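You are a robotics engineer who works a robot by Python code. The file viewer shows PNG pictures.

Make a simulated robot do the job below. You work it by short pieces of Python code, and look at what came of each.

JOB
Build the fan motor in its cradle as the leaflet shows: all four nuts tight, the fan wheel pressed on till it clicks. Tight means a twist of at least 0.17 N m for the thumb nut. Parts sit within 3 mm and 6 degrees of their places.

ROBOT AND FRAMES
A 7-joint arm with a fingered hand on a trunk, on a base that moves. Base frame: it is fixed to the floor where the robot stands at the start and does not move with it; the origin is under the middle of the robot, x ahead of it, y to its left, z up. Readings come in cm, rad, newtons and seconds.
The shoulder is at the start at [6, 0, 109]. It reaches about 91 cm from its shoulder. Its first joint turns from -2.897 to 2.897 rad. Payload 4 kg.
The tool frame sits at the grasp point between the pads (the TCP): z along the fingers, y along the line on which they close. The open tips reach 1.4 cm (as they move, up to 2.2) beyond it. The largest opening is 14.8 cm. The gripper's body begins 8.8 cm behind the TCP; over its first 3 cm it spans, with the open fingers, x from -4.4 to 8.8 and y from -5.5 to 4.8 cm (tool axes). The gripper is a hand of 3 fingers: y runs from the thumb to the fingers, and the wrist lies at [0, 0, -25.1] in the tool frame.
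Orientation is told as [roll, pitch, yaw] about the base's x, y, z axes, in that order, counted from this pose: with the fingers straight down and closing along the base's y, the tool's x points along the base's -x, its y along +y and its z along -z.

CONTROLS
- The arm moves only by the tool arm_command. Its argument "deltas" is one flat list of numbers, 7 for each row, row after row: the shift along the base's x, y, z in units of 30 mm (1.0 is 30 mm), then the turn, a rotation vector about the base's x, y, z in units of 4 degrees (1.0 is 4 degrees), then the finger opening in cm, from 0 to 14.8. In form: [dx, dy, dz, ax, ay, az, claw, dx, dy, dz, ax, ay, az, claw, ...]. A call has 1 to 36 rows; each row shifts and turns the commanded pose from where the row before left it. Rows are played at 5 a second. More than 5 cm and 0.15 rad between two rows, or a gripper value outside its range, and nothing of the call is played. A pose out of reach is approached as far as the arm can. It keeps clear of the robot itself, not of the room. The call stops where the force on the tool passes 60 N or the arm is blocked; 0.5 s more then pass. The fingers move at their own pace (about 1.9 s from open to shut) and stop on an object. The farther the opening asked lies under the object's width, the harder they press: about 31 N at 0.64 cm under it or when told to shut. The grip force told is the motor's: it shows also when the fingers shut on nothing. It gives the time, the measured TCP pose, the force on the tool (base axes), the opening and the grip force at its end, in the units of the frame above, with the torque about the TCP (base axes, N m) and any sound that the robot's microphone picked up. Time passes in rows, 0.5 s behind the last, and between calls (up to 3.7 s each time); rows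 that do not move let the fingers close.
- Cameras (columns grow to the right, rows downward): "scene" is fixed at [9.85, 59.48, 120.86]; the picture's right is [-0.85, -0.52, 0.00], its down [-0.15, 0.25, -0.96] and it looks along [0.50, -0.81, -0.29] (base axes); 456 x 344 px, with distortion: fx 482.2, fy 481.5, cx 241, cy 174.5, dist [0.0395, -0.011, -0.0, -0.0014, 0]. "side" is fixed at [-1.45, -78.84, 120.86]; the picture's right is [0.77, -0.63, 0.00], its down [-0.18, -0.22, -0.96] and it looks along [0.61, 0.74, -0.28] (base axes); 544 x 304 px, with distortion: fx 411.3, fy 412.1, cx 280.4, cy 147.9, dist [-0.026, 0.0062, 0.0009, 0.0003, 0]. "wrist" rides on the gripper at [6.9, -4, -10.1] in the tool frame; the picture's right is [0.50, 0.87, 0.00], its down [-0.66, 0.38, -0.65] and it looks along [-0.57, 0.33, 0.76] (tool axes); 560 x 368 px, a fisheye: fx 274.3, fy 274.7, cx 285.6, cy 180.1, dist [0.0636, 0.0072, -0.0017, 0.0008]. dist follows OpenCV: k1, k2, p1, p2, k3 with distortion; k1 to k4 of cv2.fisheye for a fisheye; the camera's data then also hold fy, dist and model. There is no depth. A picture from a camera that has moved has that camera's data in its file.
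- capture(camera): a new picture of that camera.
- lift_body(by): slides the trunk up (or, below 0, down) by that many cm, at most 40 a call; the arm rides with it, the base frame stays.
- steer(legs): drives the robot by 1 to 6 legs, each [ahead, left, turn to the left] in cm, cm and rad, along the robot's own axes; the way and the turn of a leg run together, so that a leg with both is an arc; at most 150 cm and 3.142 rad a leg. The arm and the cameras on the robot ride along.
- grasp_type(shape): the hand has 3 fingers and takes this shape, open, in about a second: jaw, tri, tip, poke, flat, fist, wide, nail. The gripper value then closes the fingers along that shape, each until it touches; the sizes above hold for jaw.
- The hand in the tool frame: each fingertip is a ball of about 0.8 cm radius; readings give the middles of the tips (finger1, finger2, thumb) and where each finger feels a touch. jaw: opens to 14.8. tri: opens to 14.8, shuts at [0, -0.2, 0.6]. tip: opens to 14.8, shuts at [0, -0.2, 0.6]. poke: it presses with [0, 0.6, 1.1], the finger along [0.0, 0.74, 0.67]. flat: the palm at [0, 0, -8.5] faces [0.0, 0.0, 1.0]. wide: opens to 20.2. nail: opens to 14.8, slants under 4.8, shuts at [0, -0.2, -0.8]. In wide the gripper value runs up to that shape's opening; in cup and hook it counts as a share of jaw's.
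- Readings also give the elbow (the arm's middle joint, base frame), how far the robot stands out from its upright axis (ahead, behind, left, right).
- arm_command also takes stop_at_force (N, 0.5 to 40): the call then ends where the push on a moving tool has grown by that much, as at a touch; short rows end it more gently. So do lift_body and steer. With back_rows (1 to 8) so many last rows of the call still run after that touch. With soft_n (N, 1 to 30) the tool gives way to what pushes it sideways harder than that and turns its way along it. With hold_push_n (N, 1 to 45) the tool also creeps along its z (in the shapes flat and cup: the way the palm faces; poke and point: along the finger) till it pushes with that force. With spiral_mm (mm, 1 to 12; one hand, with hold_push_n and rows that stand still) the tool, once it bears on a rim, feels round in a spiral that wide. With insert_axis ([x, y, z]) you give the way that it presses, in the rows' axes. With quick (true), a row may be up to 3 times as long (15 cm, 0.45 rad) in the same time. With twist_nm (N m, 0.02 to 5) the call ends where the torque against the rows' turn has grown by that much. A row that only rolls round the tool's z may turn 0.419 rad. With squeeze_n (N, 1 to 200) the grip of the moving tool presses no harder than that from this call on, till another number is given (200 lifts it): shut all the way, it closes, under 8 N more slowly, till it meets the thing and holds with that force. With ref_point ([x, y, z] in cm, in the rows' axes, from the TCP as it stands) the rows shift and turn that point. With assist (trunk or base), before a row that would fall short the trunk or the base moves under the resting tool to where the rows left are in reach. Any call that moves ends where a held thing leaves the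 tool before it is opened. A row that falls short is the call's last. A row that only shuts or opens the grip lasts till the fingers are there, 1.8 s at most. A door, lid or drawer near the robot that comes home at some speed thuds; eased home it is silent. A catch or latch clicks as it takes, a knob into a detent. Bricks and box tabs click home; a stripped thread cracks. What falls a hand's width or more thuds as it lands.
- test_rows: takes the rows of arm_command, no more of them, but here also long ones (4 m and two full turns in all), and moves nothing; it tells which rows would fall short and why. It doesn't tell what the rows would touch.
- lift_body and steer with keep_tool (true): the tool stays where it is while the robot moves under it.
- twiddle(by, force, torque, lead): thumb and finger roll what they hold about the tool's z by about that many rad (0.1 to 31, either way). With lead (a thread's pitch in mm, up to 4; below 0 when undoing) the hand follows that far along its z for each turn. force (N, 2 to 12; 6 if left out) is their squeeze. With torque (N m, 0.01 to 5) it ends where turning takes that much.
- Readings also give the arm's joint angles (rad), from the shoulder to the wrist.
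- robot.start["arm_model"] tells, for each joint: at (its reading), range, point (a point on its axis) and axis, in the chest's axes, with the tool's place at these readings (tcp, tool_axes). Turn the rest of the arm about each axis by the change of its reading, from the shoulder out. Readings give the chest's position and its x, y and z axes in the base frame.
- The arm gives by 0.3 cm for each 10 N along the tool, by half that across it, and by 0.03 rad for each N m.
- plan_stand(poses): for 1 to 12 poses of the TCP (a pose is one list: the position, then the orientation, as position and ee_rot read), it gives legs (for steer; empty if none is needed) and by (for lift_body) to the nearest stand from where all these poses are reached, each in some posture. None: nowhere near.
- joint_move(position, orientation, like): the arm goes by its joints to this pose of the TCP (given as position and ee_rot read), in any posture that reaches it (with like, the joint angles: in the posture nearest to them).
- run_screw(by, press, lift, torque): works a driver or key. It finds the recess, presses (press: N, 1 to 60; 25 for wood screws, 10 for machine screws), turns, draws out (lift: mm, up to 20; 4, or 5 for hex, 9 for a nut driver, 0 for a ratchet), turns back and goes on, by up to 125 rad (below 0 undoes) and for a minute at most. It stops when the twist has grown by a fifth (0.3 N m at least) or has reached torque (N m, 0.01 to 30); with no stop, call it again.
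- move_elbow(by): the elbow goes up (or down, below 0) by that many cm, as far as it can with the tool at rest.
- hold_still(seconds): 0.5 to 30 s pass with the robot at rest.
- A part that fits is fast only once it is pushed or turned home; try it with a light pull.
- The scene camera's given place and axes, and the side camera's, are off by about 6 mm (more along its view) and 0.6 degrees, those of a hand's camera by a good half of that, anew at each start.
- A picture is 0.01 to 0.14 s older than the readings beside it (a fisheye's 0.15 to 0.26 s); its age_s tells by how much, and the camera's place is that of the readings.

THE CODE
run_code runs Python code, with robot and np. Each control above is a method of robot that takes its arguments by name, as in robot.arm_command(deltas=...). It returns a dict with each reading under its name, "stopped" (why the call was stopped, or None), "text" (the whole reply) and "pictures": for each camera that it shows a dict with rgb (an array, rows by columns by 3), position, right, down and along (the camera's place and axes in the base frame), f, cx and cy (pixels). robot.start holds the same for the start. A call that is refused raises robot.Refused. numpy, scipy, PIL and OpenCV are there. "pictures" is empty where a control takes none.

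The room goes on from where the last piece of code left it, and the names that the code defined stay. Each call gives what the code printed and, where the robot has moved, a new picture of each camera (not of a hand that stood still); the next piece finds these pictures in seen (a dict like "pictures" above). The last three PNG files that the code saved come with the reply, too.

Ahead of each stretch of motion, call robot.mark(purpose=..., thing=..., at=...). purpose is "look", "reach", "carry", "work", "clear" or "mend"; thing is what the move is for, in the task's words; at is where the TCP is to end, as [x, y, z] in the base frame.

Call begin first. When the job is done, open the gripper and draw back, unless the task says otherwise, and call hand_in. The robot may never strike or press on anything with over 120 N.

Request:
begin()

```text
The code runs in /workdir/runs/start0.
t: 0.0
position: [35.09, 10.1, 115.76]
ee_rot: [0.0, 0.0, 0.0]
force: [-0.7, -0.1, -0.3]
ft_torque: [-0.01, -0.01, 0.0]
opening: 14.8
gripper_force: 0.1
shape: jaw
fingertips: [[7.07, 4.14, 0.62], [-7.16, 4.09, 0.57], [0.04, -8.16, 0.56]]
joint angles: [-0.312, -0.157, 0.019, 1.897, 0.003, 1.4, -1.239]
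elbow: [4.34, -0.23, 142.88]
trunk travel left (down, up): [-52.5, 6.5]
robot x, y, heading: [0.03, -0.08, 0.003]
stands out: [43.4, 28.5, 31.1, 26.1]
chest position: [-0.03, 0.09, 108.96]
chest axes: [[1.0, 0.0, 0.0], [0.0, 1.0, -0.0001], [0.0, 0.0001, 1.0]]
at 0 s; pictures: scene, wrist, side
```

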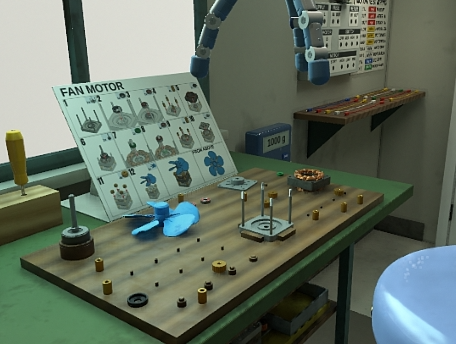

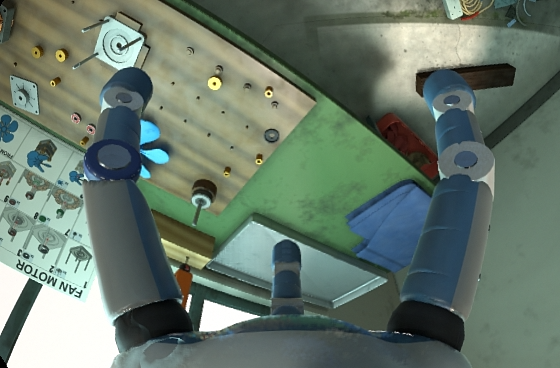

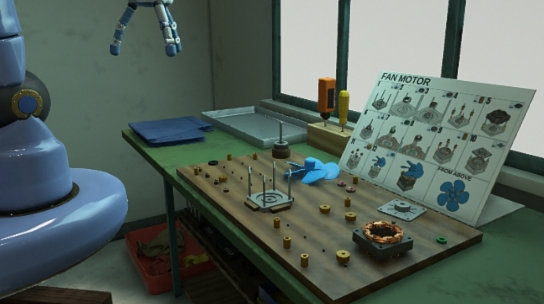

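```python
import numpy as np, cv2, os
from PIL import Image
print(os.getcwd())
print(robot.start.keys())
P=robot.start['pictures']
for k,v in P.items():
    print(k,{a:(b if a!='rgb' else b.shape) for a,b in v.items()})
print(robot.start['arm_model'])
def crop(img,x0,y0,x1,y1,s,name):
    im=Image.fromarray(np.asarray(img).astype(np.uint8)).crop((x0,y0,x1,y1)).resize((int((x1-x0)*s),int((y1-y0)*s)),Image.LANCZOS)
    im.save(name)
crop(P['scene']['rgb'],45,65,245,225,6,'a.png')
crop(P['side']['rgb'],330,65,540,235,6,'b.png')
crop(P['wrist']['rgb'],0,0,330,320,4,'c.png')
```

```text
/workdir/runs/start0
dict_keys(['stopped', 'text', 't', 'position', 'ee_rot', 'force', 'ft_torque', 'opening', 'gripper_force', 'shape', 'fingertips', 'joint angles', 'elbow', 'trunk travel left (down, up)', 'robot x, y, heading', 'stands out', 'chest position', 'chest axes', 'pictures', 'arm_model'])
scene {'position': array([  9.85,  59.48, 120.86]), 'right': array([-0.8514, -0.5245,  0.    ]), 'down': array([-0.1518,  0.2465, -0.9572]), 'along': array([ 0.502 , -0.815 , -0.2895]), 'f': 482.2, 'cx': 241.0, 'cy': 174.5, 'fy': 481.5, 'dist': array([ 0.0395, -0.011 , -0.    , -0.0014,  0.    ]), 'model': 'radial', 'age_s': 0.127, 'rgb': (344, 456, 3)}
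wrist {'position': array([ 28.2 ,   6.14, 125.87]), 'right': array([-0.5001,  0.866 , -0.0013]), 'down': array([0.6554, 0.3794, 0.6531]), 'along': array([ 0.566 ,  0.3257, -0.7573]), 'f': 274.3, 'cx': 285.6, 'cy': 180.1, 'fy': 274.7, 'dist': array([ 0.0636,  0.0072, -0.0017,  0.0008]), 'model': 'fisheye', 'age_s': 0.184, 'rgb': (368, 560, 3)}
side {'position': array([ -1.45, -78.84, 120.86]), 'right': array([ 0.7746, -0.6325,  0.    ]), 'down': array([-0.18  , -0.2204, -0.9587]), 'along': array([ 0.6063,  0.7426, -0.2845]), 'f': 411.3, 'cx': 280.4, 'cy': 147.9, 'fy': 412.1, 'dist': array([-0.026 ,  0.0062,  0.0009,  0.0003,  0.    ]), 'model': 'radial', 'age_s': 0.118, 'rgb': (304, 544, 3)}
{'at': [-0.31241, -0.15656, 0.01885, 1.89735, 0.00279, 1.40028, -1.23988], 'range': [[-2.86234, 2.86234], [-1.46608, 2.05949], [-2.56563, 2.56563], [0.03491, 2.56563], [-2.86234, 2.86234], [-2.00713, 2.00713], [-3.00197, 3.00197]], 'point': [[6.0, -0.01, -16.17], [6.0, -0.01, 0.02], [4.5, -0.49, 9.99], [4.42, -0.45, 33.84], [14.65, 3.07, 35.68], [35.15, 10.1, 31.96], [35.15, 10.1, 24.96]], 'axis': [[0.0, 0.0001, -1.0], [-0.3073, 0.9516, 0.0001], [-0.1483, -0.048, 0.9878], [-0.3249, 0.9457, -0.0029], [0.9322, 0.3198, -0.1693], [-0.3245, 0.9459, -0.0001], [0.0005, 0.0, -1.0]], 'slides': [False, False, False, False, False, False, False], 'tcp': [35.16, 10.1, 6.89], 'tool_axes': [[-1.0, 0.0004, -0.0005], [0.0004, 1.0, 0.0], [0.0005, 0.0, -1.0]]}
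at 0 s; pictures: a.png, b.png, c.png
```

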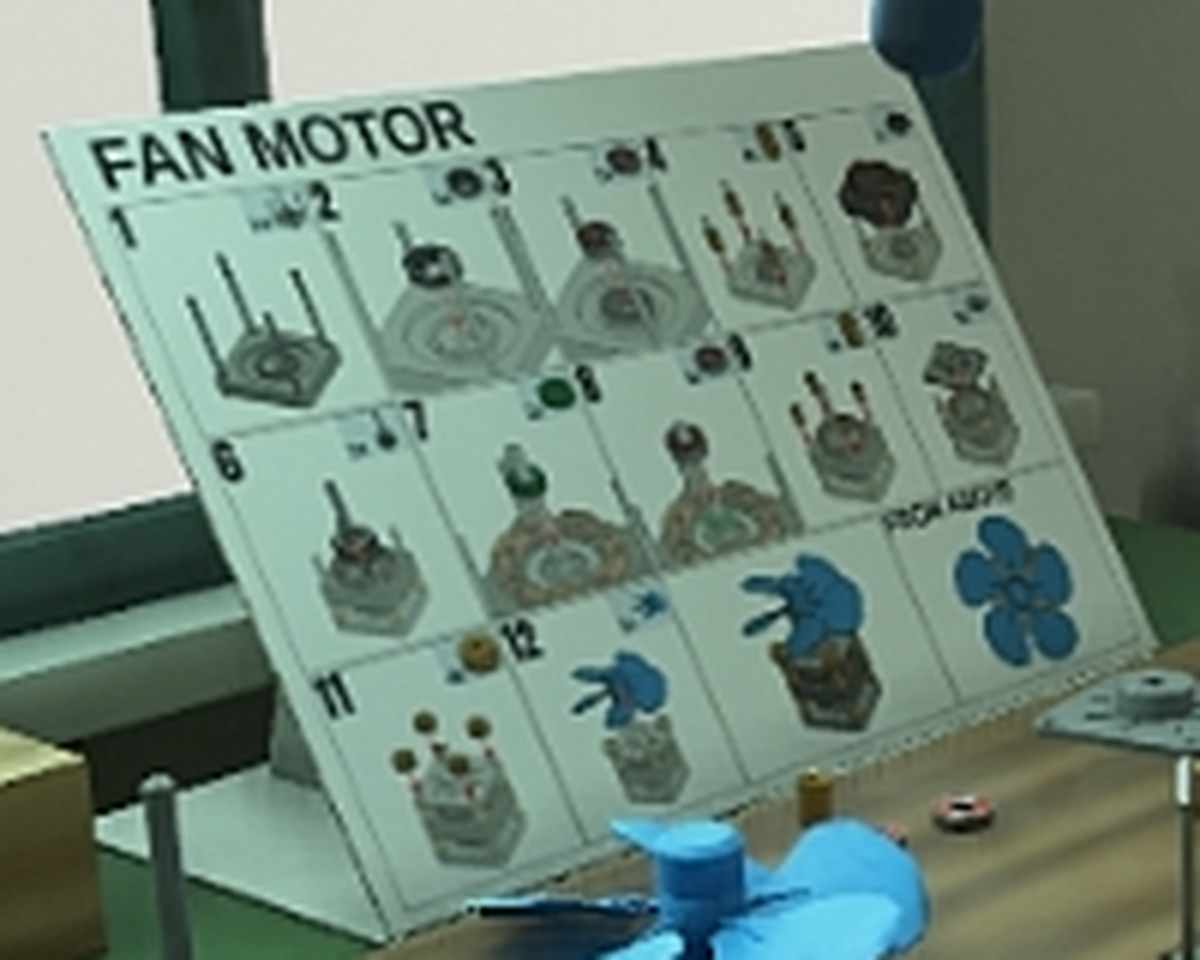

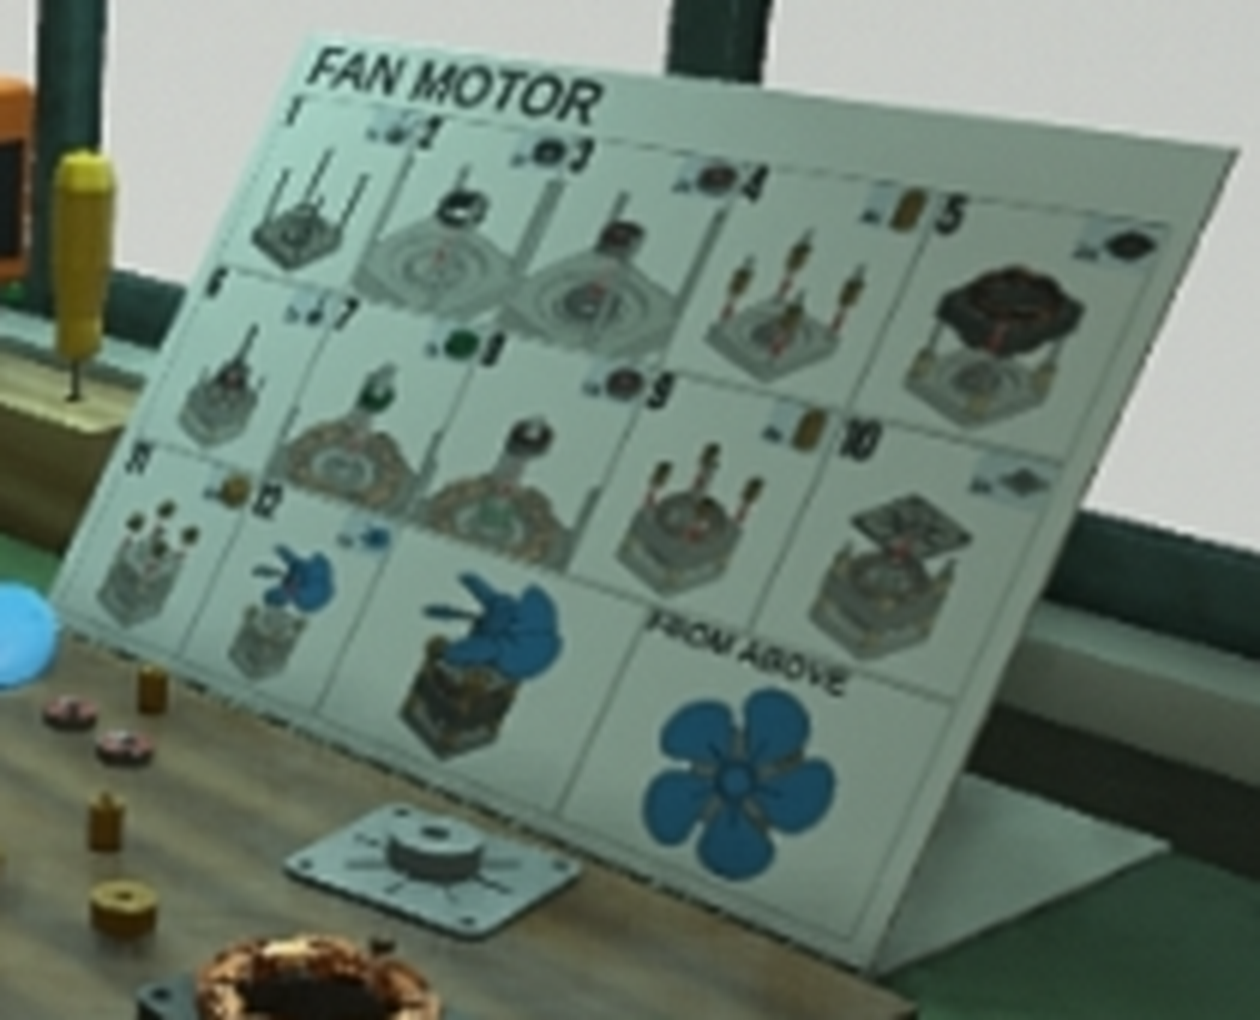

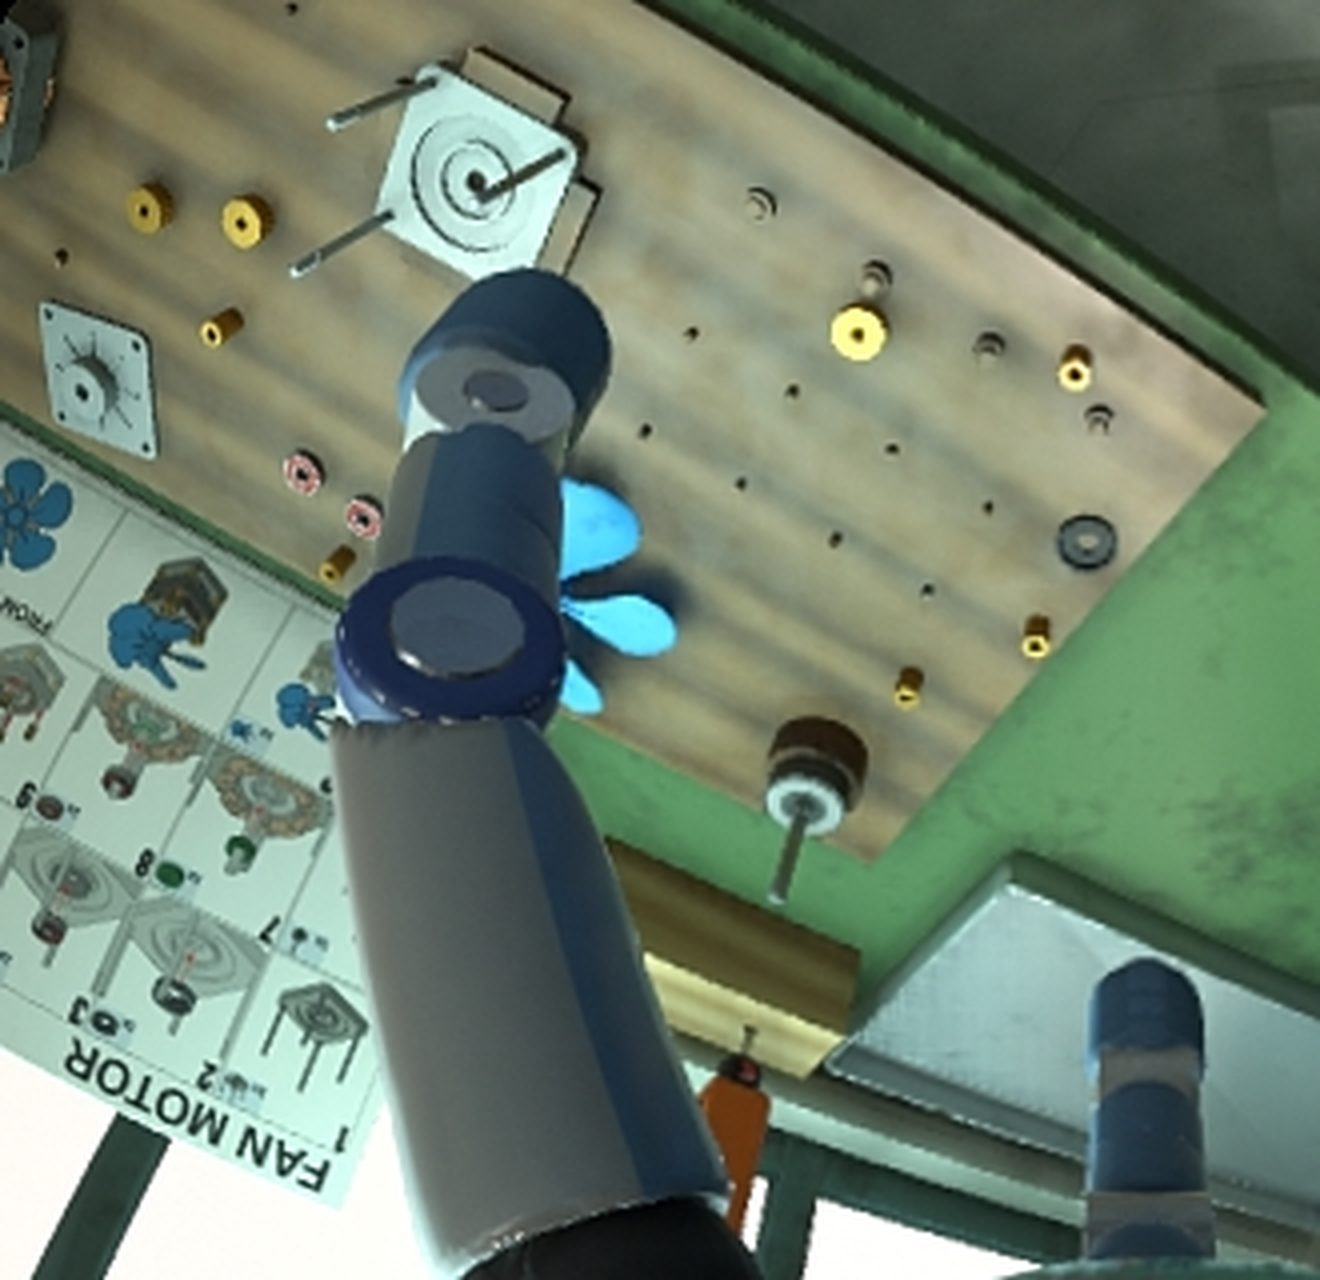

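```python
import time
def cap(cam,n=1):
    ims=[]
    for i in range(n):
        r=robot.capture(camera=cam)
        p=r['pictures'][cam]
        ims.append(np.asarray(p['rgb']).astype(np.float32))
    p=dict(p); p['rgb']=np.mean(ims,0)
    return p
t0=time.time()
S0={c:cap(c,8) for c in ['scene','side','wrist']}
print(time.time()-t0)
def crop(img,x0,y0,x1,y1,s,name,grid=None,gamma=1.0):
    a=np.clip(np.asarray(img,dtype=np.float32),0,255)
    if gamma!=1: a=255*(a/255)**gamma
    a=a[y0:y1,x0:x1]
    a=cv2.resize(a,None,fx=s,fy=s,interpolation=cv2.INTER_CUBIC)
    a=np.clip(a,0,255).astype(np.uint8).copy()
    if grid:
        for x in range((x0+grid-1)//grid*grid,x1,grid):
            X=int((x-x0+0.5)*s); cv2.line(a,(X,0),(X,10),(255,255,0),1); cv2.putText(a,str(x),(X+2,20),0,0.4,(255,255,0),1)
        for y in range((y0+grid-1)//grid*grid,y1,grid):
            Y=int((y-y0+0.5)*s); cv2.line(a,(0,Y),(10,Y),(255,255,0),1); cv2.putText(a,str(y),(12,Y+4),0,0.4,(255,255,0),1)
    if name: Image.fromarray(a).save(name)
    return a
crop(S0['scene']['rgb'],10,160,230,344,6,'a.png',10,0.8)
crop(S0['scene']['rgb'],190,150,400,320,6,'b.png',10,0.8)
crop(S0['side']['rgb'],170,115,490,304,4.5,'c.png',10,0.8)
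print(robot.capture(camera='side')['text'])
```

```text
15.006816864013672
taken
at 0 s; pictures: a.png, b.png, c.png
```

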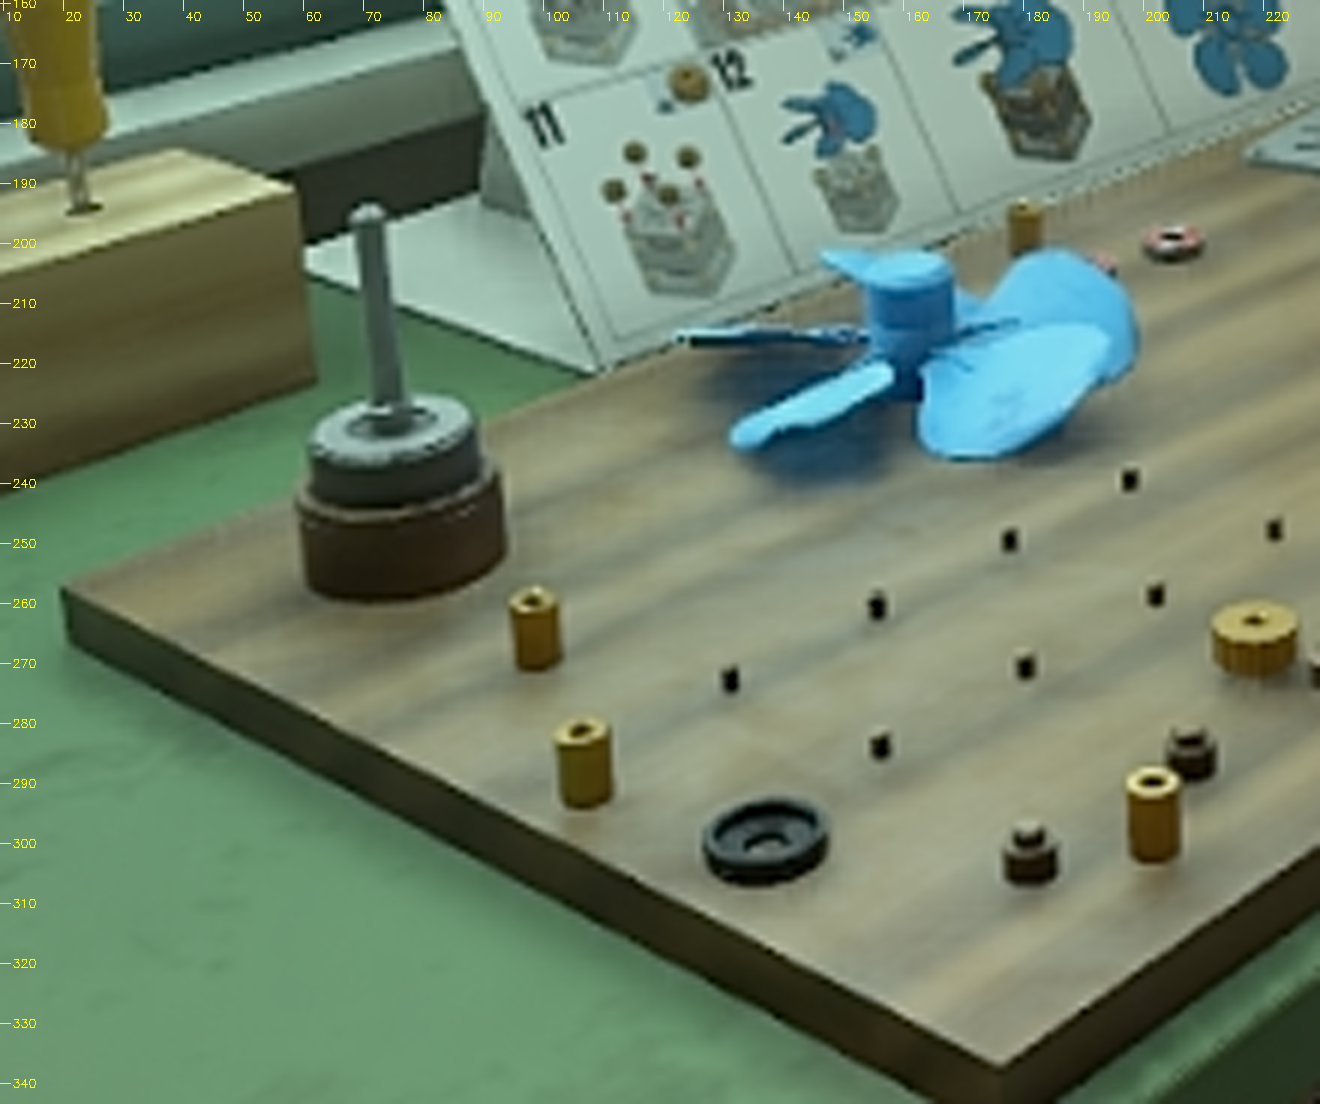

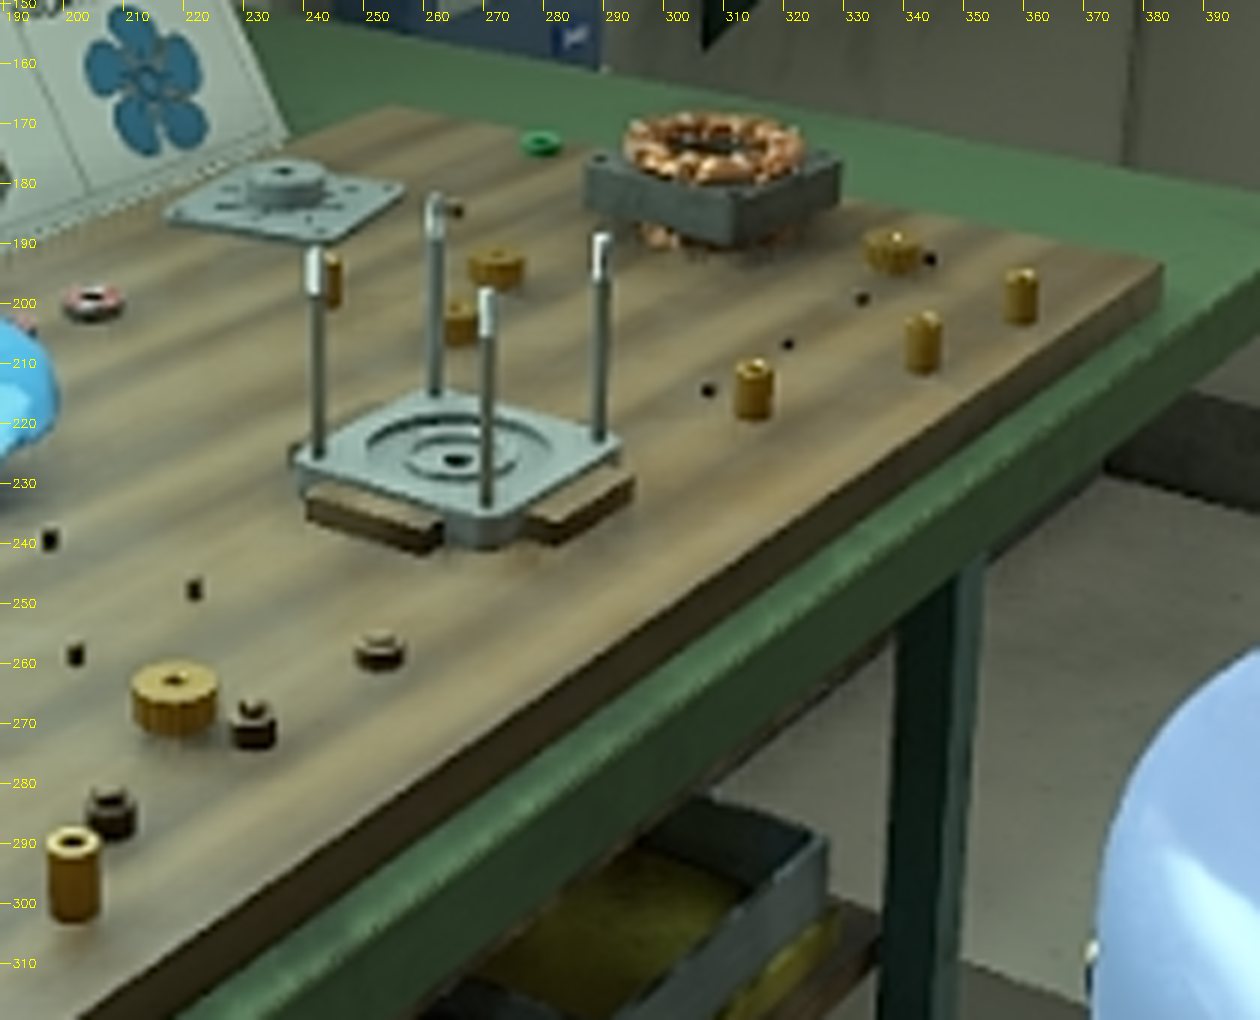

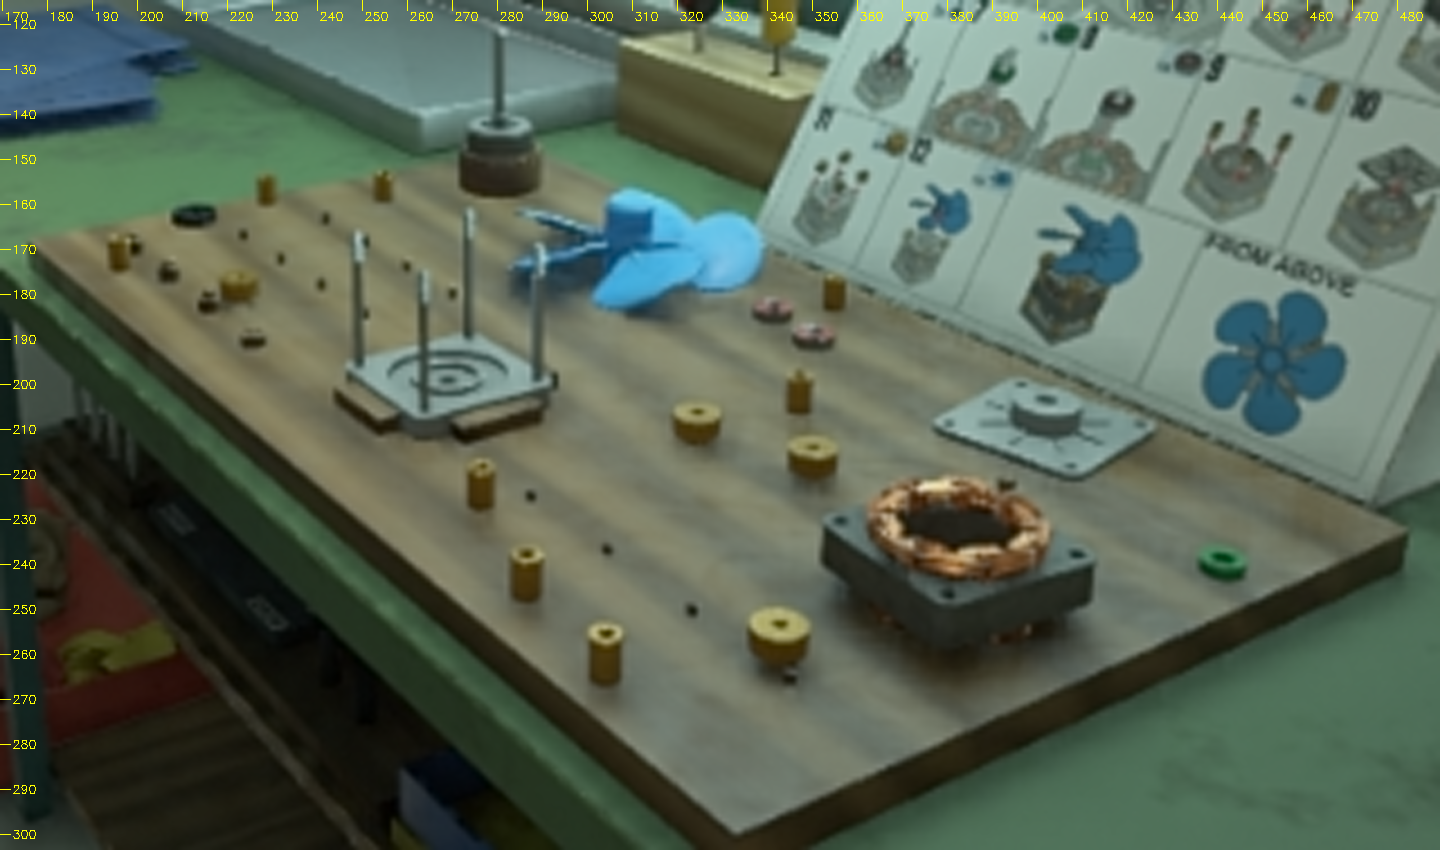

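```python
lib=r'''
import numpy as np, cv2
from scipy.spatial.transform import Rotation as Rot
from scipy.optimize import least_squares
from PIL import Image
def camR(c):
    R=np.array([c['right'],c['down'],c['along']],float)
    u,s,vt=np.linalg.svd(R); return u@vt
def proj(c,X):
    X=np.asarray(X,float); one=X.ndim==1; X=X.reshape(-1,3)
    p=(X-np.asarray(c['position']))@camR(c).T
    d=c['dist']
    if c['model']=='fisheye':
        r=np.hypot(p[:,0],p[:,1])+1e-12; th=np.arctan2(r,p[:,2])
        td=th*(1+d[0]*th**2+d[1]*th**4+d[2]*th**6+d[3]*th**8)
        x=td*p[:,0]/r; y=td*p[:,1]/r
    else:
        a=p[:,0]/p[:,2]; b=p[:,1]/p[:,2]; r2=a*a+b*b
        k=1+d[0]*r2+d[1]*r2**2+d[4]*r2**3
        x=a*k+2*d[2]*a*b+d[3]*(r2+2*a*a); y=b*k+d[2]*(r2+2*b*b)+2*d[3]*a*b
    o=np.stack([c['f']*x+c['cx'],c['fy']*y+c['cy']],1)
    return o[0] if one else o
def ray(c,uv):
    uv=np.asarray(uv,float); one=uv.ndim==1; uv=uv.reshape(-1,2)
    x=(uv[:,0]-c['cx'])/c['f']; y=(uv[:,1]-c['cy'])/c['fy']; d=c['dist']
    if c['model']=='fisheye':
        td=np.hypot(x,y)+1e-12; th=td.copy()
        for i in range(20): th=td/(1+d[0]*th**2+d[1]*th**4+d[2]*th**6+d[3]*th**8)
        v=np.stack([np.sin(th)*x/td,np.sin(th)*y/td,np.cos(th)],1)
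    else:
        a=x.copy(); b=y.copy()
        for i in range(20):
            r2=a*a+b*b; k=1+d[0]*r2+d[1]*r2**2+d[4]*r2**3
            a,b=(x-2*d[2]*a*b-d[3]*(r2+2*a*a))/k,(y-d[2]*(r2+2*b*b)-2*d[3]*a*b)/k
        v=np.stack([a,b,np.ones_like(a)],1); v/=np.linalg.norm(v,axis=1)[:,None]
    v=v@camR(c)
    return v[0] if one else v
def onz(c,uv,z):
    v=ray(c,uv); p=np.asarray(c['position'],float)
    t=(z-p[2])/v[...,2]
    return p+v*np.asarray(t)[...,None]
def tri(obs):
    A=np.zeros((3,3)); b=np.zeros(3)
    for c,uv in obs:
        v=ray(c,uv); M=np.eye(3)-np.outer(v,v); A+=M; b+=M@np.asarray(c['position'])
    X=np.linalg.solve(A,b)
    return X,[np.round(proj(c,X)-uv,1) for c,uv in obs]
def ortho(c,x0,x1,y0,y1,z,ppc):
    # up = +x, left=+y
    H=int((x1-x0)*ppc); W=int((y1-y0)*ppc)
    xs=x1-(np.arange(H)+.5)/ppc; ys=y1-(np.arange(W)+.5)/ppc
    X,Y=np.meshgrid(xs,ys,indexing='ij')
    uv=proj(c,np.stack([X,Y,np.full_like(X,z)],-1).reshape(-1,3)).reshape(H,W,2).astype(np.float32)
    return np.clip(cv2.remap(np.asarray(c['rgb'],np.float32),uv[...,0],uv[...,1],cv2.INTER_CUBIC),0,255).astype(np.uint8)
'''
open('lib.py','w').write(lib); exec(lib)
np.set_printoptions(precision=3,suppress=True,linewidth=160)
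sc,sd,wr=S0['scene'],S0['side'],S0['wrist']
def A(x,y): return (10+x/6-.5,160+y/6-.5)
def B(x,y): return (190+x/6-.5,150+y/6-.5)
def C(x,y): return (170+x/4.5-.5,115+y/4.5-.5)
def W(x,y): return (x/4-.5,y/4-.5)
pts={
'corner_nl':(A(1000,1066),C(30,243),W(1266,405)),
'corner_fl':(A(62,588),None,W(875,860)),
'corner_nr':(B(1163,263),C(738,833),None),
'corner_fr':(B(395,106),C(1408,535),None),
'stud_nl':(B(486,288),C(358,232),W(483,199)),
'stud_nr':(B(602,234),C(425,271),W(333,124)),
'stud_fr':(B(435,194),C(541,246),W(296,271)),
'stud_fl':(B(314,248),C(470,210),None),
'studb_nl':(B(487,505),C(360,367),W(562,155)),
'studb_nr':(B(600,440),C(424,410),W(433,82)),
'studb_fr':(B(435,395),C(538,380),W(390,214)),
'studb_fl':(B(319,458),C(469,339),None),
'hole':(B(456,461),C(447,379),W(476,182)),
'rotor_tip':(A(367,208),C(500,30),W(777,898)),
'sp1':(A(532,600),C(383,177),W(907,697)),
'sp2':(A(582,730),C(266,179),W(1036,644)),
'sp3':(A(1153,781),C(119,241),W(1074,374)),
'sp4':(A(1025,207),C(834,279),W(332,571)),
'sp5':(None,C(799,377),W(213,333)),
'sp6':(B(754,367),C(481,467),None),
'sp7':(B(924,319),C(527,554),None),
'sp8':(B(1023,276),C(605,633),None),
'nut1':(A(1255,620),C(239,278),W(858,335)),
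'nut2':(B(462,308),C(697,412),W(243,222)),
'nut3':(B(497,259),C(813,447),W(145,210)),
'nut4':(B(893,241),C(779,623),None),
'cup':(A(765,830),C(194,211),W(1087,544)),
'br1':(A(1172,237),C(813,332),W(301,473)),
'br2':(None,C(772,305),W(362,518)),
'green':(B(541,140),C(1222,559),None),
'cover':(B(284,171),C(1046,400),W(82,392)),
'fan':(A(908,268),C(629,200),None),
'stator':(B(714,140),C(959,518),None),
}
for k,v in pts.items():
    X,e=tri([(c,u) for c,u in zip((sc,sd,wr),v) if u is not None]); print(k,X,e)
```

```text
corner_nl [42.791 19.976 84.18 ] [array([4.9, 3.5]), array([-0.5, -0.4]), array([-1.8,  4.2])]
corner_fl [78.052 16.455 83.913] [array([4.9, 4.6]), array([-0.2,  4.6])]
corner_nr [ 36.087 -45.439  84.566] [array([2.4, 2.8]), array([ 3.2, -4.9])]
corner_fr [ 71.997 -49.353  84.32 ] [array([1.1, 2.6]), array([ 1.5, -3.8])]
stud_nl [45.86  -9.644 92.291] [array([3.1, 5.2]), array([-1.8, -1.2]), array([-5.3,  6.4])]
stud_nr [ 45.29  -15.853  92.261] [array([2.6, 4.9]), array([-1.5, -1.5]), array([-4.9,  5.4])]
stud_fr [ 51.444 -16.633  92.207] [array([2.8, 5.1]), array([-1.6, -1. ]), array([-4.8,  6.1])]
stud_fl [ 52.635 -10.663  92.447] [array([1.2, 2.6]), array([ 0.9, -2.1])]
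studb_nl [45.86 -9.86 85.54] [array([2.8, 4.7]), array([-1. , -1.7]), array([-4.,  4.])]
studb_nr [ 45.158 -15.94   85.587] [array([2.7, 4.5]), array([-1.1, -1.7]), array([-4.1,  4.2])]
studb_fr [ 51.347 -16.686  85.515] [array([2.9, 4.5]), array([-1.3, -1.1]), array([-3.9,  4.9])]
studb_fl [ 52.482 -10.776  85.651] [array([1.3, 2.4]), array([ 1.1, -2. ])]
hole [ 48.619 -13.2    85.167] [array([3.2, 4.2]), array([-1. , -1.2]), array([-3.5,  4.7])]
rotor_tip [71.434 10.682 94.394] [array([4.1, 4.8]), array([-0.8,  0.7]), array([-1.4,  6.4])]
sp1 [63.746 12.935 85.809] [array([4.2, 4.5]), array([-0.6, -0.2]), array([-1.5,  4.9])]
sp2 [57.607 17.003 85.897] [array([4.7, 4.3]), array([-0.5, -0.1]), array([-1.3,  4.9])]
sp3 [44.704 12.115 86.119] [array([4. , 3.7]), array([-0.4, -0.8]), array([-1.9,  3.9])]
sp4 [ 71.729 -17.408  85.807] [array([3.2, 4.7]), array([-1.1, -0.2]), array([-2.8,  5.7])]
sp5 [ 60.155 -25.158  85.375] [array([-1.8,  2. ]), array([-2.1,  2.3])]
sp6 [ 43.382 -23.259  86.283] [array([1.8, 2.7]), array([ 1.8, -2.9])]
sp7 [ 40.115 -30.242  86.351] [array([2. , 2.8]), array([ 2.2, -3.5])]
sp8 [ 38.661 -36.307  86.338] [array([2.1, 2.8]), array([ 2.5, -3.9])]
nut1 [47.52   3.864 85.659] [array([3.5, 4.1]), array([-0.6, -1.1]), array([-2.6,  4.1])]
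nut2 [ 54.504 -24.141  85.525] [array([2.4, 4.4]), array([-1.5, -0.9]), array([-4.1,  4.7])]
nut3 [ 56.047 -29.843  85.394] [array([2.8, 4.1]), array([-1.3, -0.8]), array([-3.6,  5. ])]
nut4 [ 44.582 -39.145  85.791] [array([1.7, 2.6]), array([ 2.1, -3.7])]
cup [52.175 16.734 84.94 ] [array([4.7, 3.4]), array([-0.6,  0. ]), array([-1.3,  4.8])]
br1 [ 67.176 -20.074  84.798] [array([3.3, 4.2]), array([-0.9, -0.4]), array([-2.6,  5.4])]
br2 [ 67.765 -16.444  84.458] [array([-1.7,  1.9]), array([-2. ,  2.3])]
green [ 62.923 -46.089  84.993] [array([1.2, 2.7]), array([ 1.6, -3.8])]
cover [ 67.629 -33.831  85.691] [array([3.1, 4.4]), array([-1.1, -0.7]), array([-3. ,  5.5])]
fan [67.839 -5.913 88.534] [array([0.8, 2. ]), array([ 0.6, -1.5])]
stator [ 52.689 -40.747  88.008] [array([1.4, 2.7]), array([ 1.8, -3.7])]
at 0 s; pictures: none, as the robot has not moved
```

```python
def adj(c,p):
    c=dict(c); R=camR(c)@Rot.from_rotvec(p[3:6]).as_matrix().T
    c['position']=np.asarray(c['position'])+p[:3]; c['right'],c['down'],c['along']=R; return c
names=list(pts)
X0=np.array([tri([(c,u) for c,u in zip((sc,sd,wr),pts[k]) if u is not None])[0] for k in names])
def res(p):
    cs=[adj(c,p[6*i:6*i+6]) for i,c in enumerate((sc,sd,wr))]
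    X=p[18:].reshape(-1,3); r=[]
    for j,k in enumerate(names):
        for c,u in zip(cs,pts[k]):
            if u is not None: r+=list((proj(c,X[j])-u)/0.4)
    r+=list(p[0:3]/.5)+list(p[3:6]/.008)+list(p[6:9]/.5)+list(p[9:12]/.008)+list(p[12:15]/.25)+list(p[15:18]/.005)
    I=lambda k:X[names.index(k)]
    cz=[I(k)[2] for k in names if k.startswith('corner')]
    r+=list((cz-np.mean(cz))/0.05)
    return np.array(r)
s=least_squares(res,np.r_[np.zeros(18),X0.ravel()],loss='soft_l1')
print(s.x[:18].reshape(3,6), np.sqrt(np.mean(s.fun**2)))
XB=dict(zip(names,s.x[18:].reshape(-1,3)))
for k in names: print(k,XB[k])
CA={'scene':s.x[0:6],'side':s.x[6:12]}
scA,sdA,wrA=[adj(c,s.x[6*i:6*i+6]) for i,c in enumerate((sc,sd,wr))]
# leaflet
def a_(x,y): return (45+x/6-.5,65+y/6-.5)
def b_(x,y): return (330+x/6-.5,65+y/6-.5)
L={'tl':(a_(42,130),b_(308,33),W(345,1208)),'br':(a_(1160,648),b_(872,972),None),'bl':(a_(390,940),b_(48,612),None),'tr':(a_(885,42),b_(1240,150),None)}
LX={}
for k,v in L.items():
    LX[k],e=tri([(c,u) for c,u in zip((scA,sdA,wrA),v) if u is not None]); print(k,LX[k],e)
def leaf(c,Wd=1500,H=960):
    u,v=np.meshgrid((np.arange(Wd)+.5)/Wd,(np.arange(H)+.5)/H)
    X=LX['tl']*((1-u)*(1-v))[...,None]+LX['tr']*(u*(1-v))[...,None]+LX['bl']*((1-u)*v)[...,None]+LX['br']*(u*v)[...,None]
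    uv=proj(c,X.reshape(-1,3)).reshape(H,Wd,2).astype(np.float32)
    return np.clip(cv2.remap(np.asarray(c['rgb'],np.float32),uv[...,0],uv[...,1],cv2.INTER_CUBIC)*1.25,0,255).astype(np.uint8)
Image.fromarray(leaf(scA)).save('a.png');Image.fromarray(leaf(sdA)).save('b.png');Image.fromarray(leaf(wrA)).save('c.png')
```

```text
[[-0.045  0.122 -1.602  0.004 -0.002 -0.011]
 [ 0.012  0.156 -0.655 -0.001  0.003  0.002]
 [ 0.008 -0.069  0.451  0.002 -0.002  0.002]] 0.5716936170965754
corner_nl [42.677 20.386 83.132]
corner_fl [78.094 16.393 83.133]
corner_nr [ 35.433 -45.163  83.148]
corner_fr [ 70.879 -49.343  83.131]
stud_nl [45.662 -9.771 91.223]
stud_nr [ 45.102 -16.125  91.201]
stud_fr [ 51.247 -16.848  91.212]
stud_fl [ 51.98  -10.654  91.183]
studb_nl [45.713 -9.973 84.437]
studb_nr [ 44.978 -16.138  84.489]
studb_fr [ 51.171 -16.859  84.476]
studb_fl [ 51.844 -10.68   84.402]
hole [ 48.463 -13.36   84.083]
rotor_tip [71.221 10.669 93.595]
sp1 [63.628 13.03  84.953]
sp2 [57.536 17.183 84.968]
sp3 [44.62  12.35  84.998]
sp4 [ 71.468 -17.514  84.955]
sp5 [ 60.23  -25.206  84.985]
sp6 [ 42.763 -23.069  84.984]
sp7 [ 39.488 -30.018  85.022]
sp8 [ 38.015 -36.078  84.993]
nut1 [47.439  3.939 84.546]
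nut2 [ 54.304 -24.32   84.54 ]
nut3 [ 55.779 -30.048  84.481]
nut4 [ 43.875 -39.     84.489]
cup [52.118 16.973 83.882]
br1 [ 66.935 -20.201  83.908]
br2 [ 67.925 -16.402  84.015]
green [ 61.958 -46.067  83.759]
cover [ 67.291 -33.978  84.836]
fan [67.069 -6.008 87.306]
stator [ 51.871 -40.707  86.741]
tl [ 94.032  -5.833 107.771] [array([-0.3,  0. ]), array([-0.5,  0.9]), array([-0.9,  0.9])]
br [ 74.553 -46.2    81.985] [array([-0.1, -0.2]), array([-0.1,  0.2])]
bl [79.437 -4.378 81.998] [array([-0.4, -0.9]), array([-0.3,  0.7])]
tr [ 89.789 -47.721 107.864] [array([-0. , -0.2]), array([-0.1,  0.3])]
at 0 s; pictures: a.png, b.png, c.png
```

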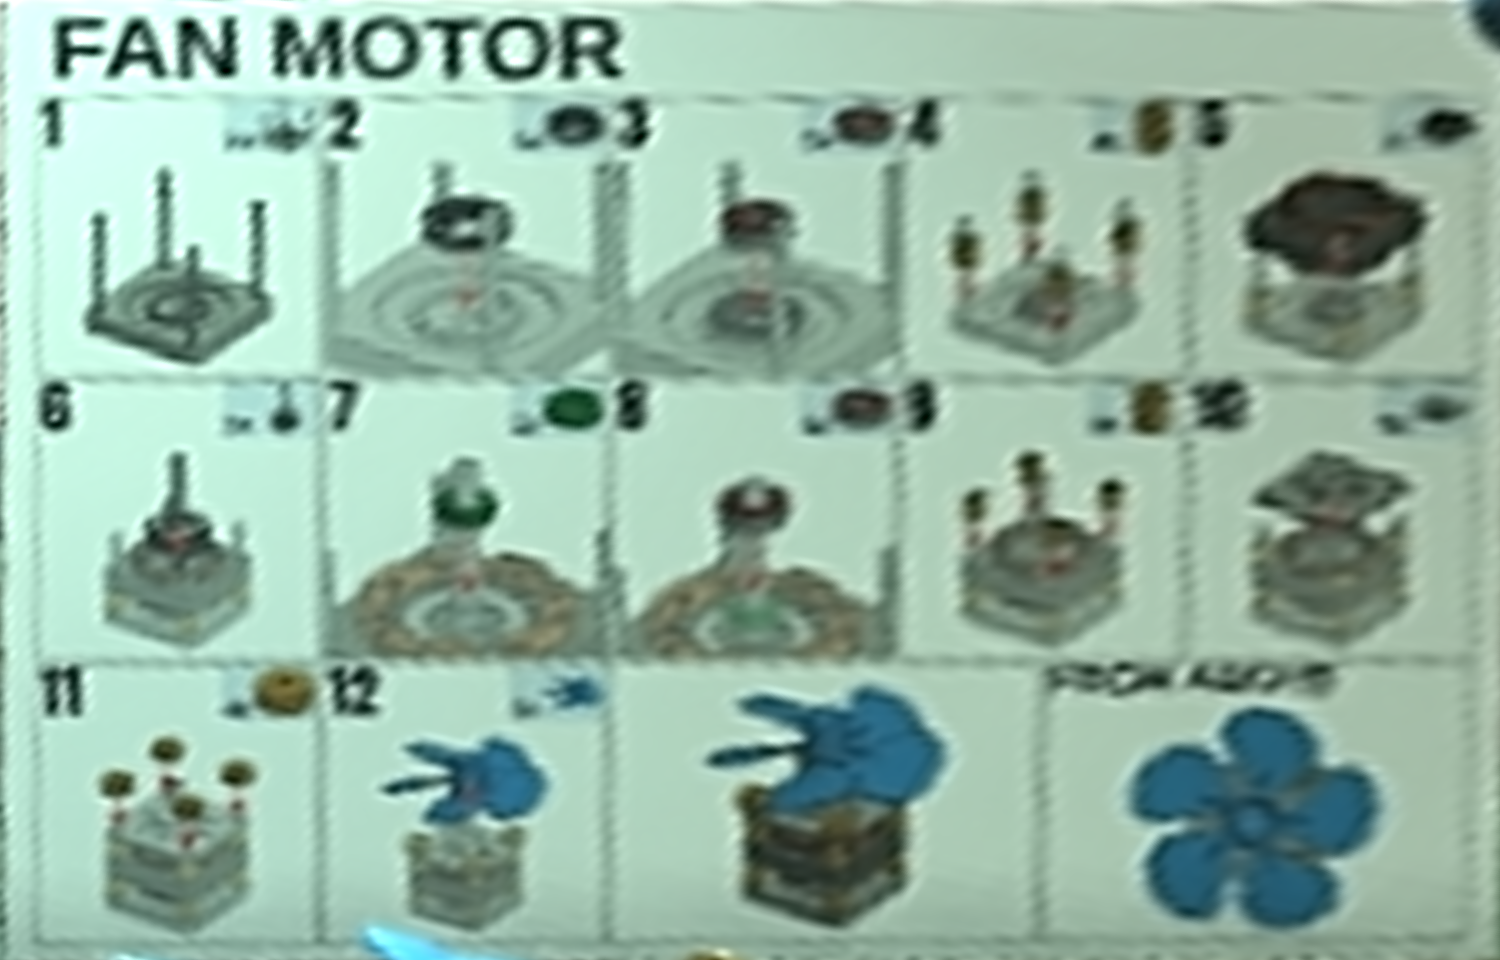

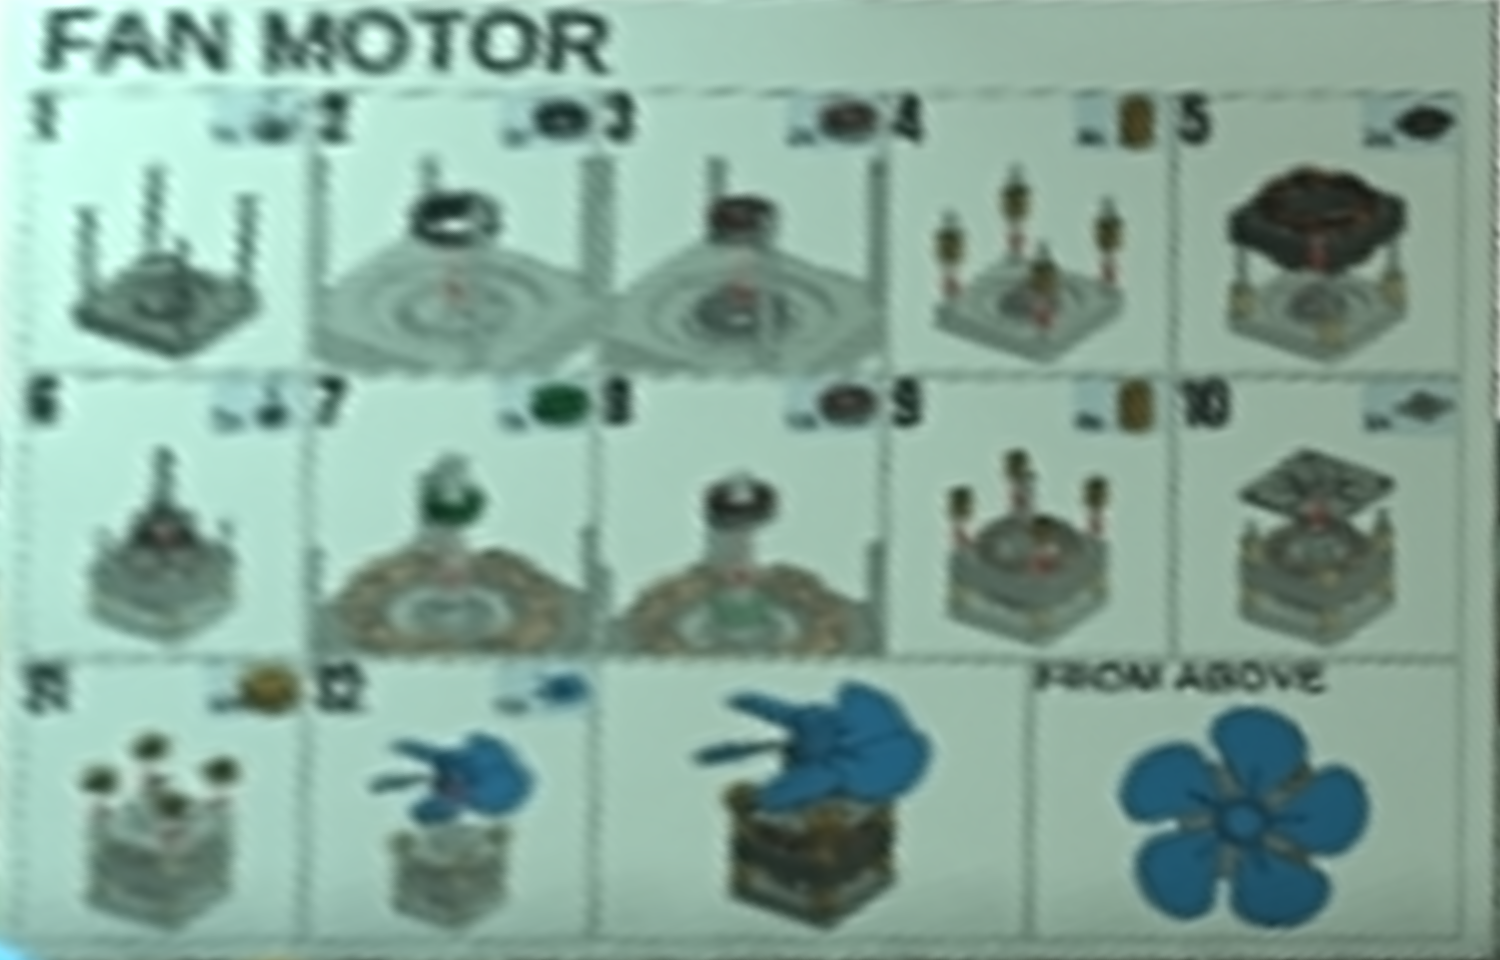

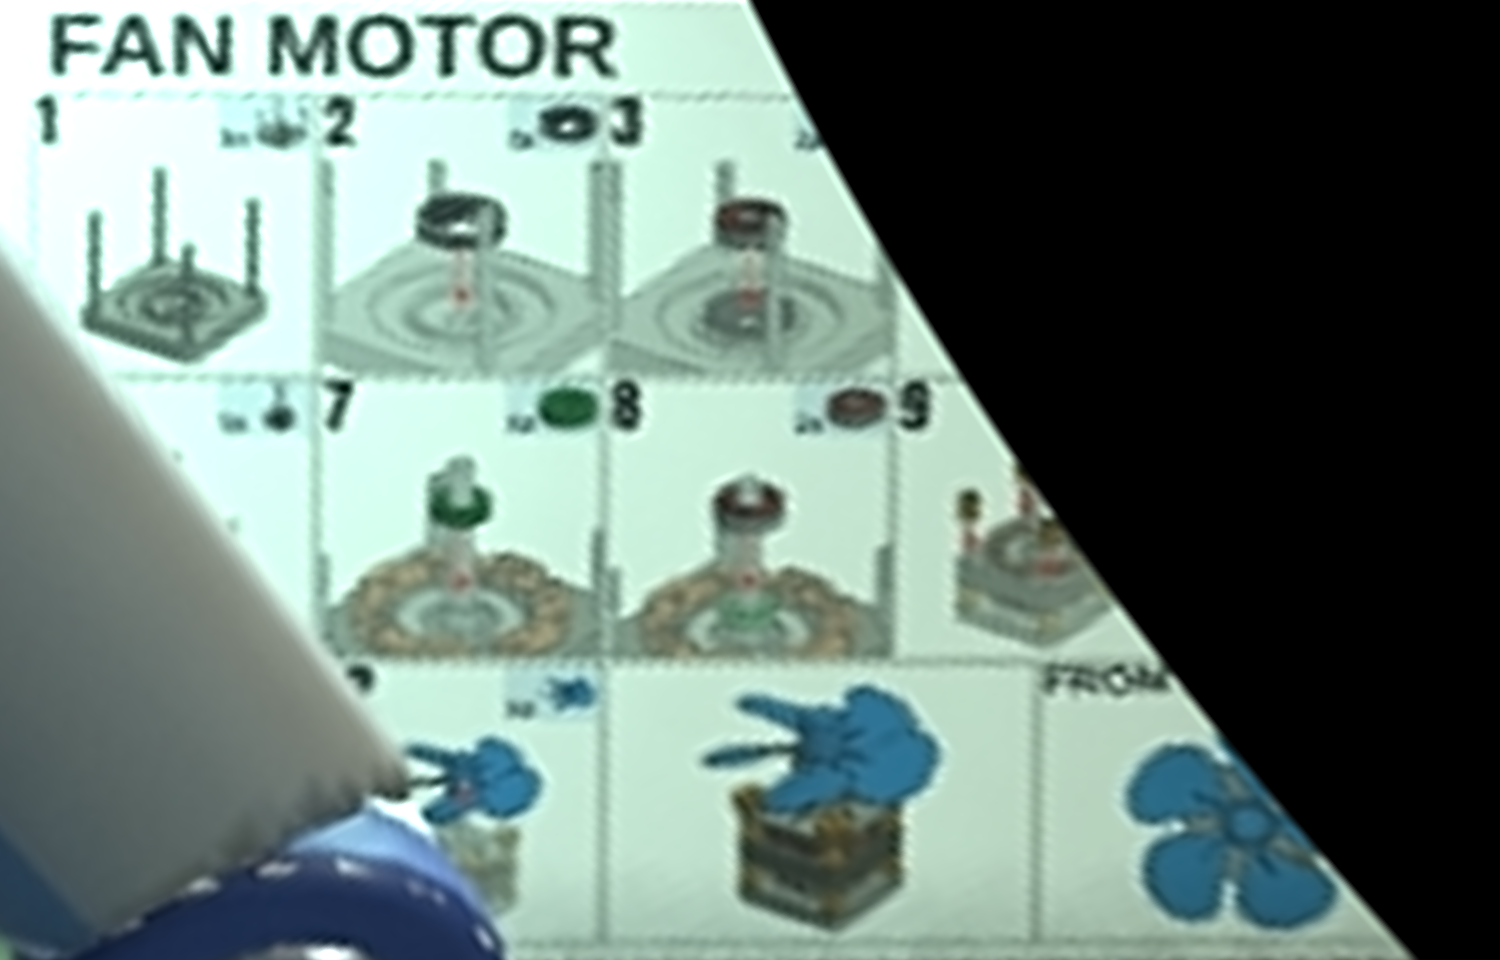

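```python
st=robot.start
R0=np.diag([-1.,1,-1])
def toolR(r): return Rot.from_euler('xyz',r['ee_rot']).as_matrix()@R0
tips=np.array(st['position'])+np.array(st['fingertips'])@toolR(st).T
print(tips)
def draw(c,box,s,name,P=(),rad=None,gamma=0.8,grid=10,lines=()):
    x0,y0,x1,y1=[int(v) for v in box]
    H,Wd=c['rgb'].shape[:2]; x0=max(x0,0);y0=max(y0,0);x1=min(x1,Wd);y1=min(y1,H)
    a=crop(c['rgb'],x0,y0,x1,y1,s,None,grid,gamma)
    f=lambda uv:((np.asarray(uv)-[x0,y0]+.5)*s-.5)
    for X in P:
        uv=f(proj(c,X)); u=(int(round(uv[0])),int(round(uv[1])))
        cv2.drawMarker(a,u,(255,0,0),cv2.MARKER_CROSS,9,1)
        if rad: cv2.circle(a,u,int(rad*c['f']/np.linalg.norm(X-c['position'])*s),(255,0,0),1)
    for Ln in lines:
        uv=f(proj(c,Ln)); cv2.polylines(a,[np.round(uv*16).astype(np.int32)],False,(255,0,255),1,cv2.LINE_AA,4)
    if name: Image.fromarray(a).save(name)
    return a
draw(scA,(170,0,350,100),7,'a.png',tips,0.8)
draw(sdA,(90,0,200,70),10,'b.png',tips,0.8)
draw(wrA,(0,0,560,368),2.6,'c.png',tips,0.8,grid=20)
```

```text
[[ 28.02  14.24 115.14]
 [ 42.25  14.19 115.19]
 [ 35.05   1.94 115.2 ]]
at 0 s; pictures: a.png, b.png, c.png
```

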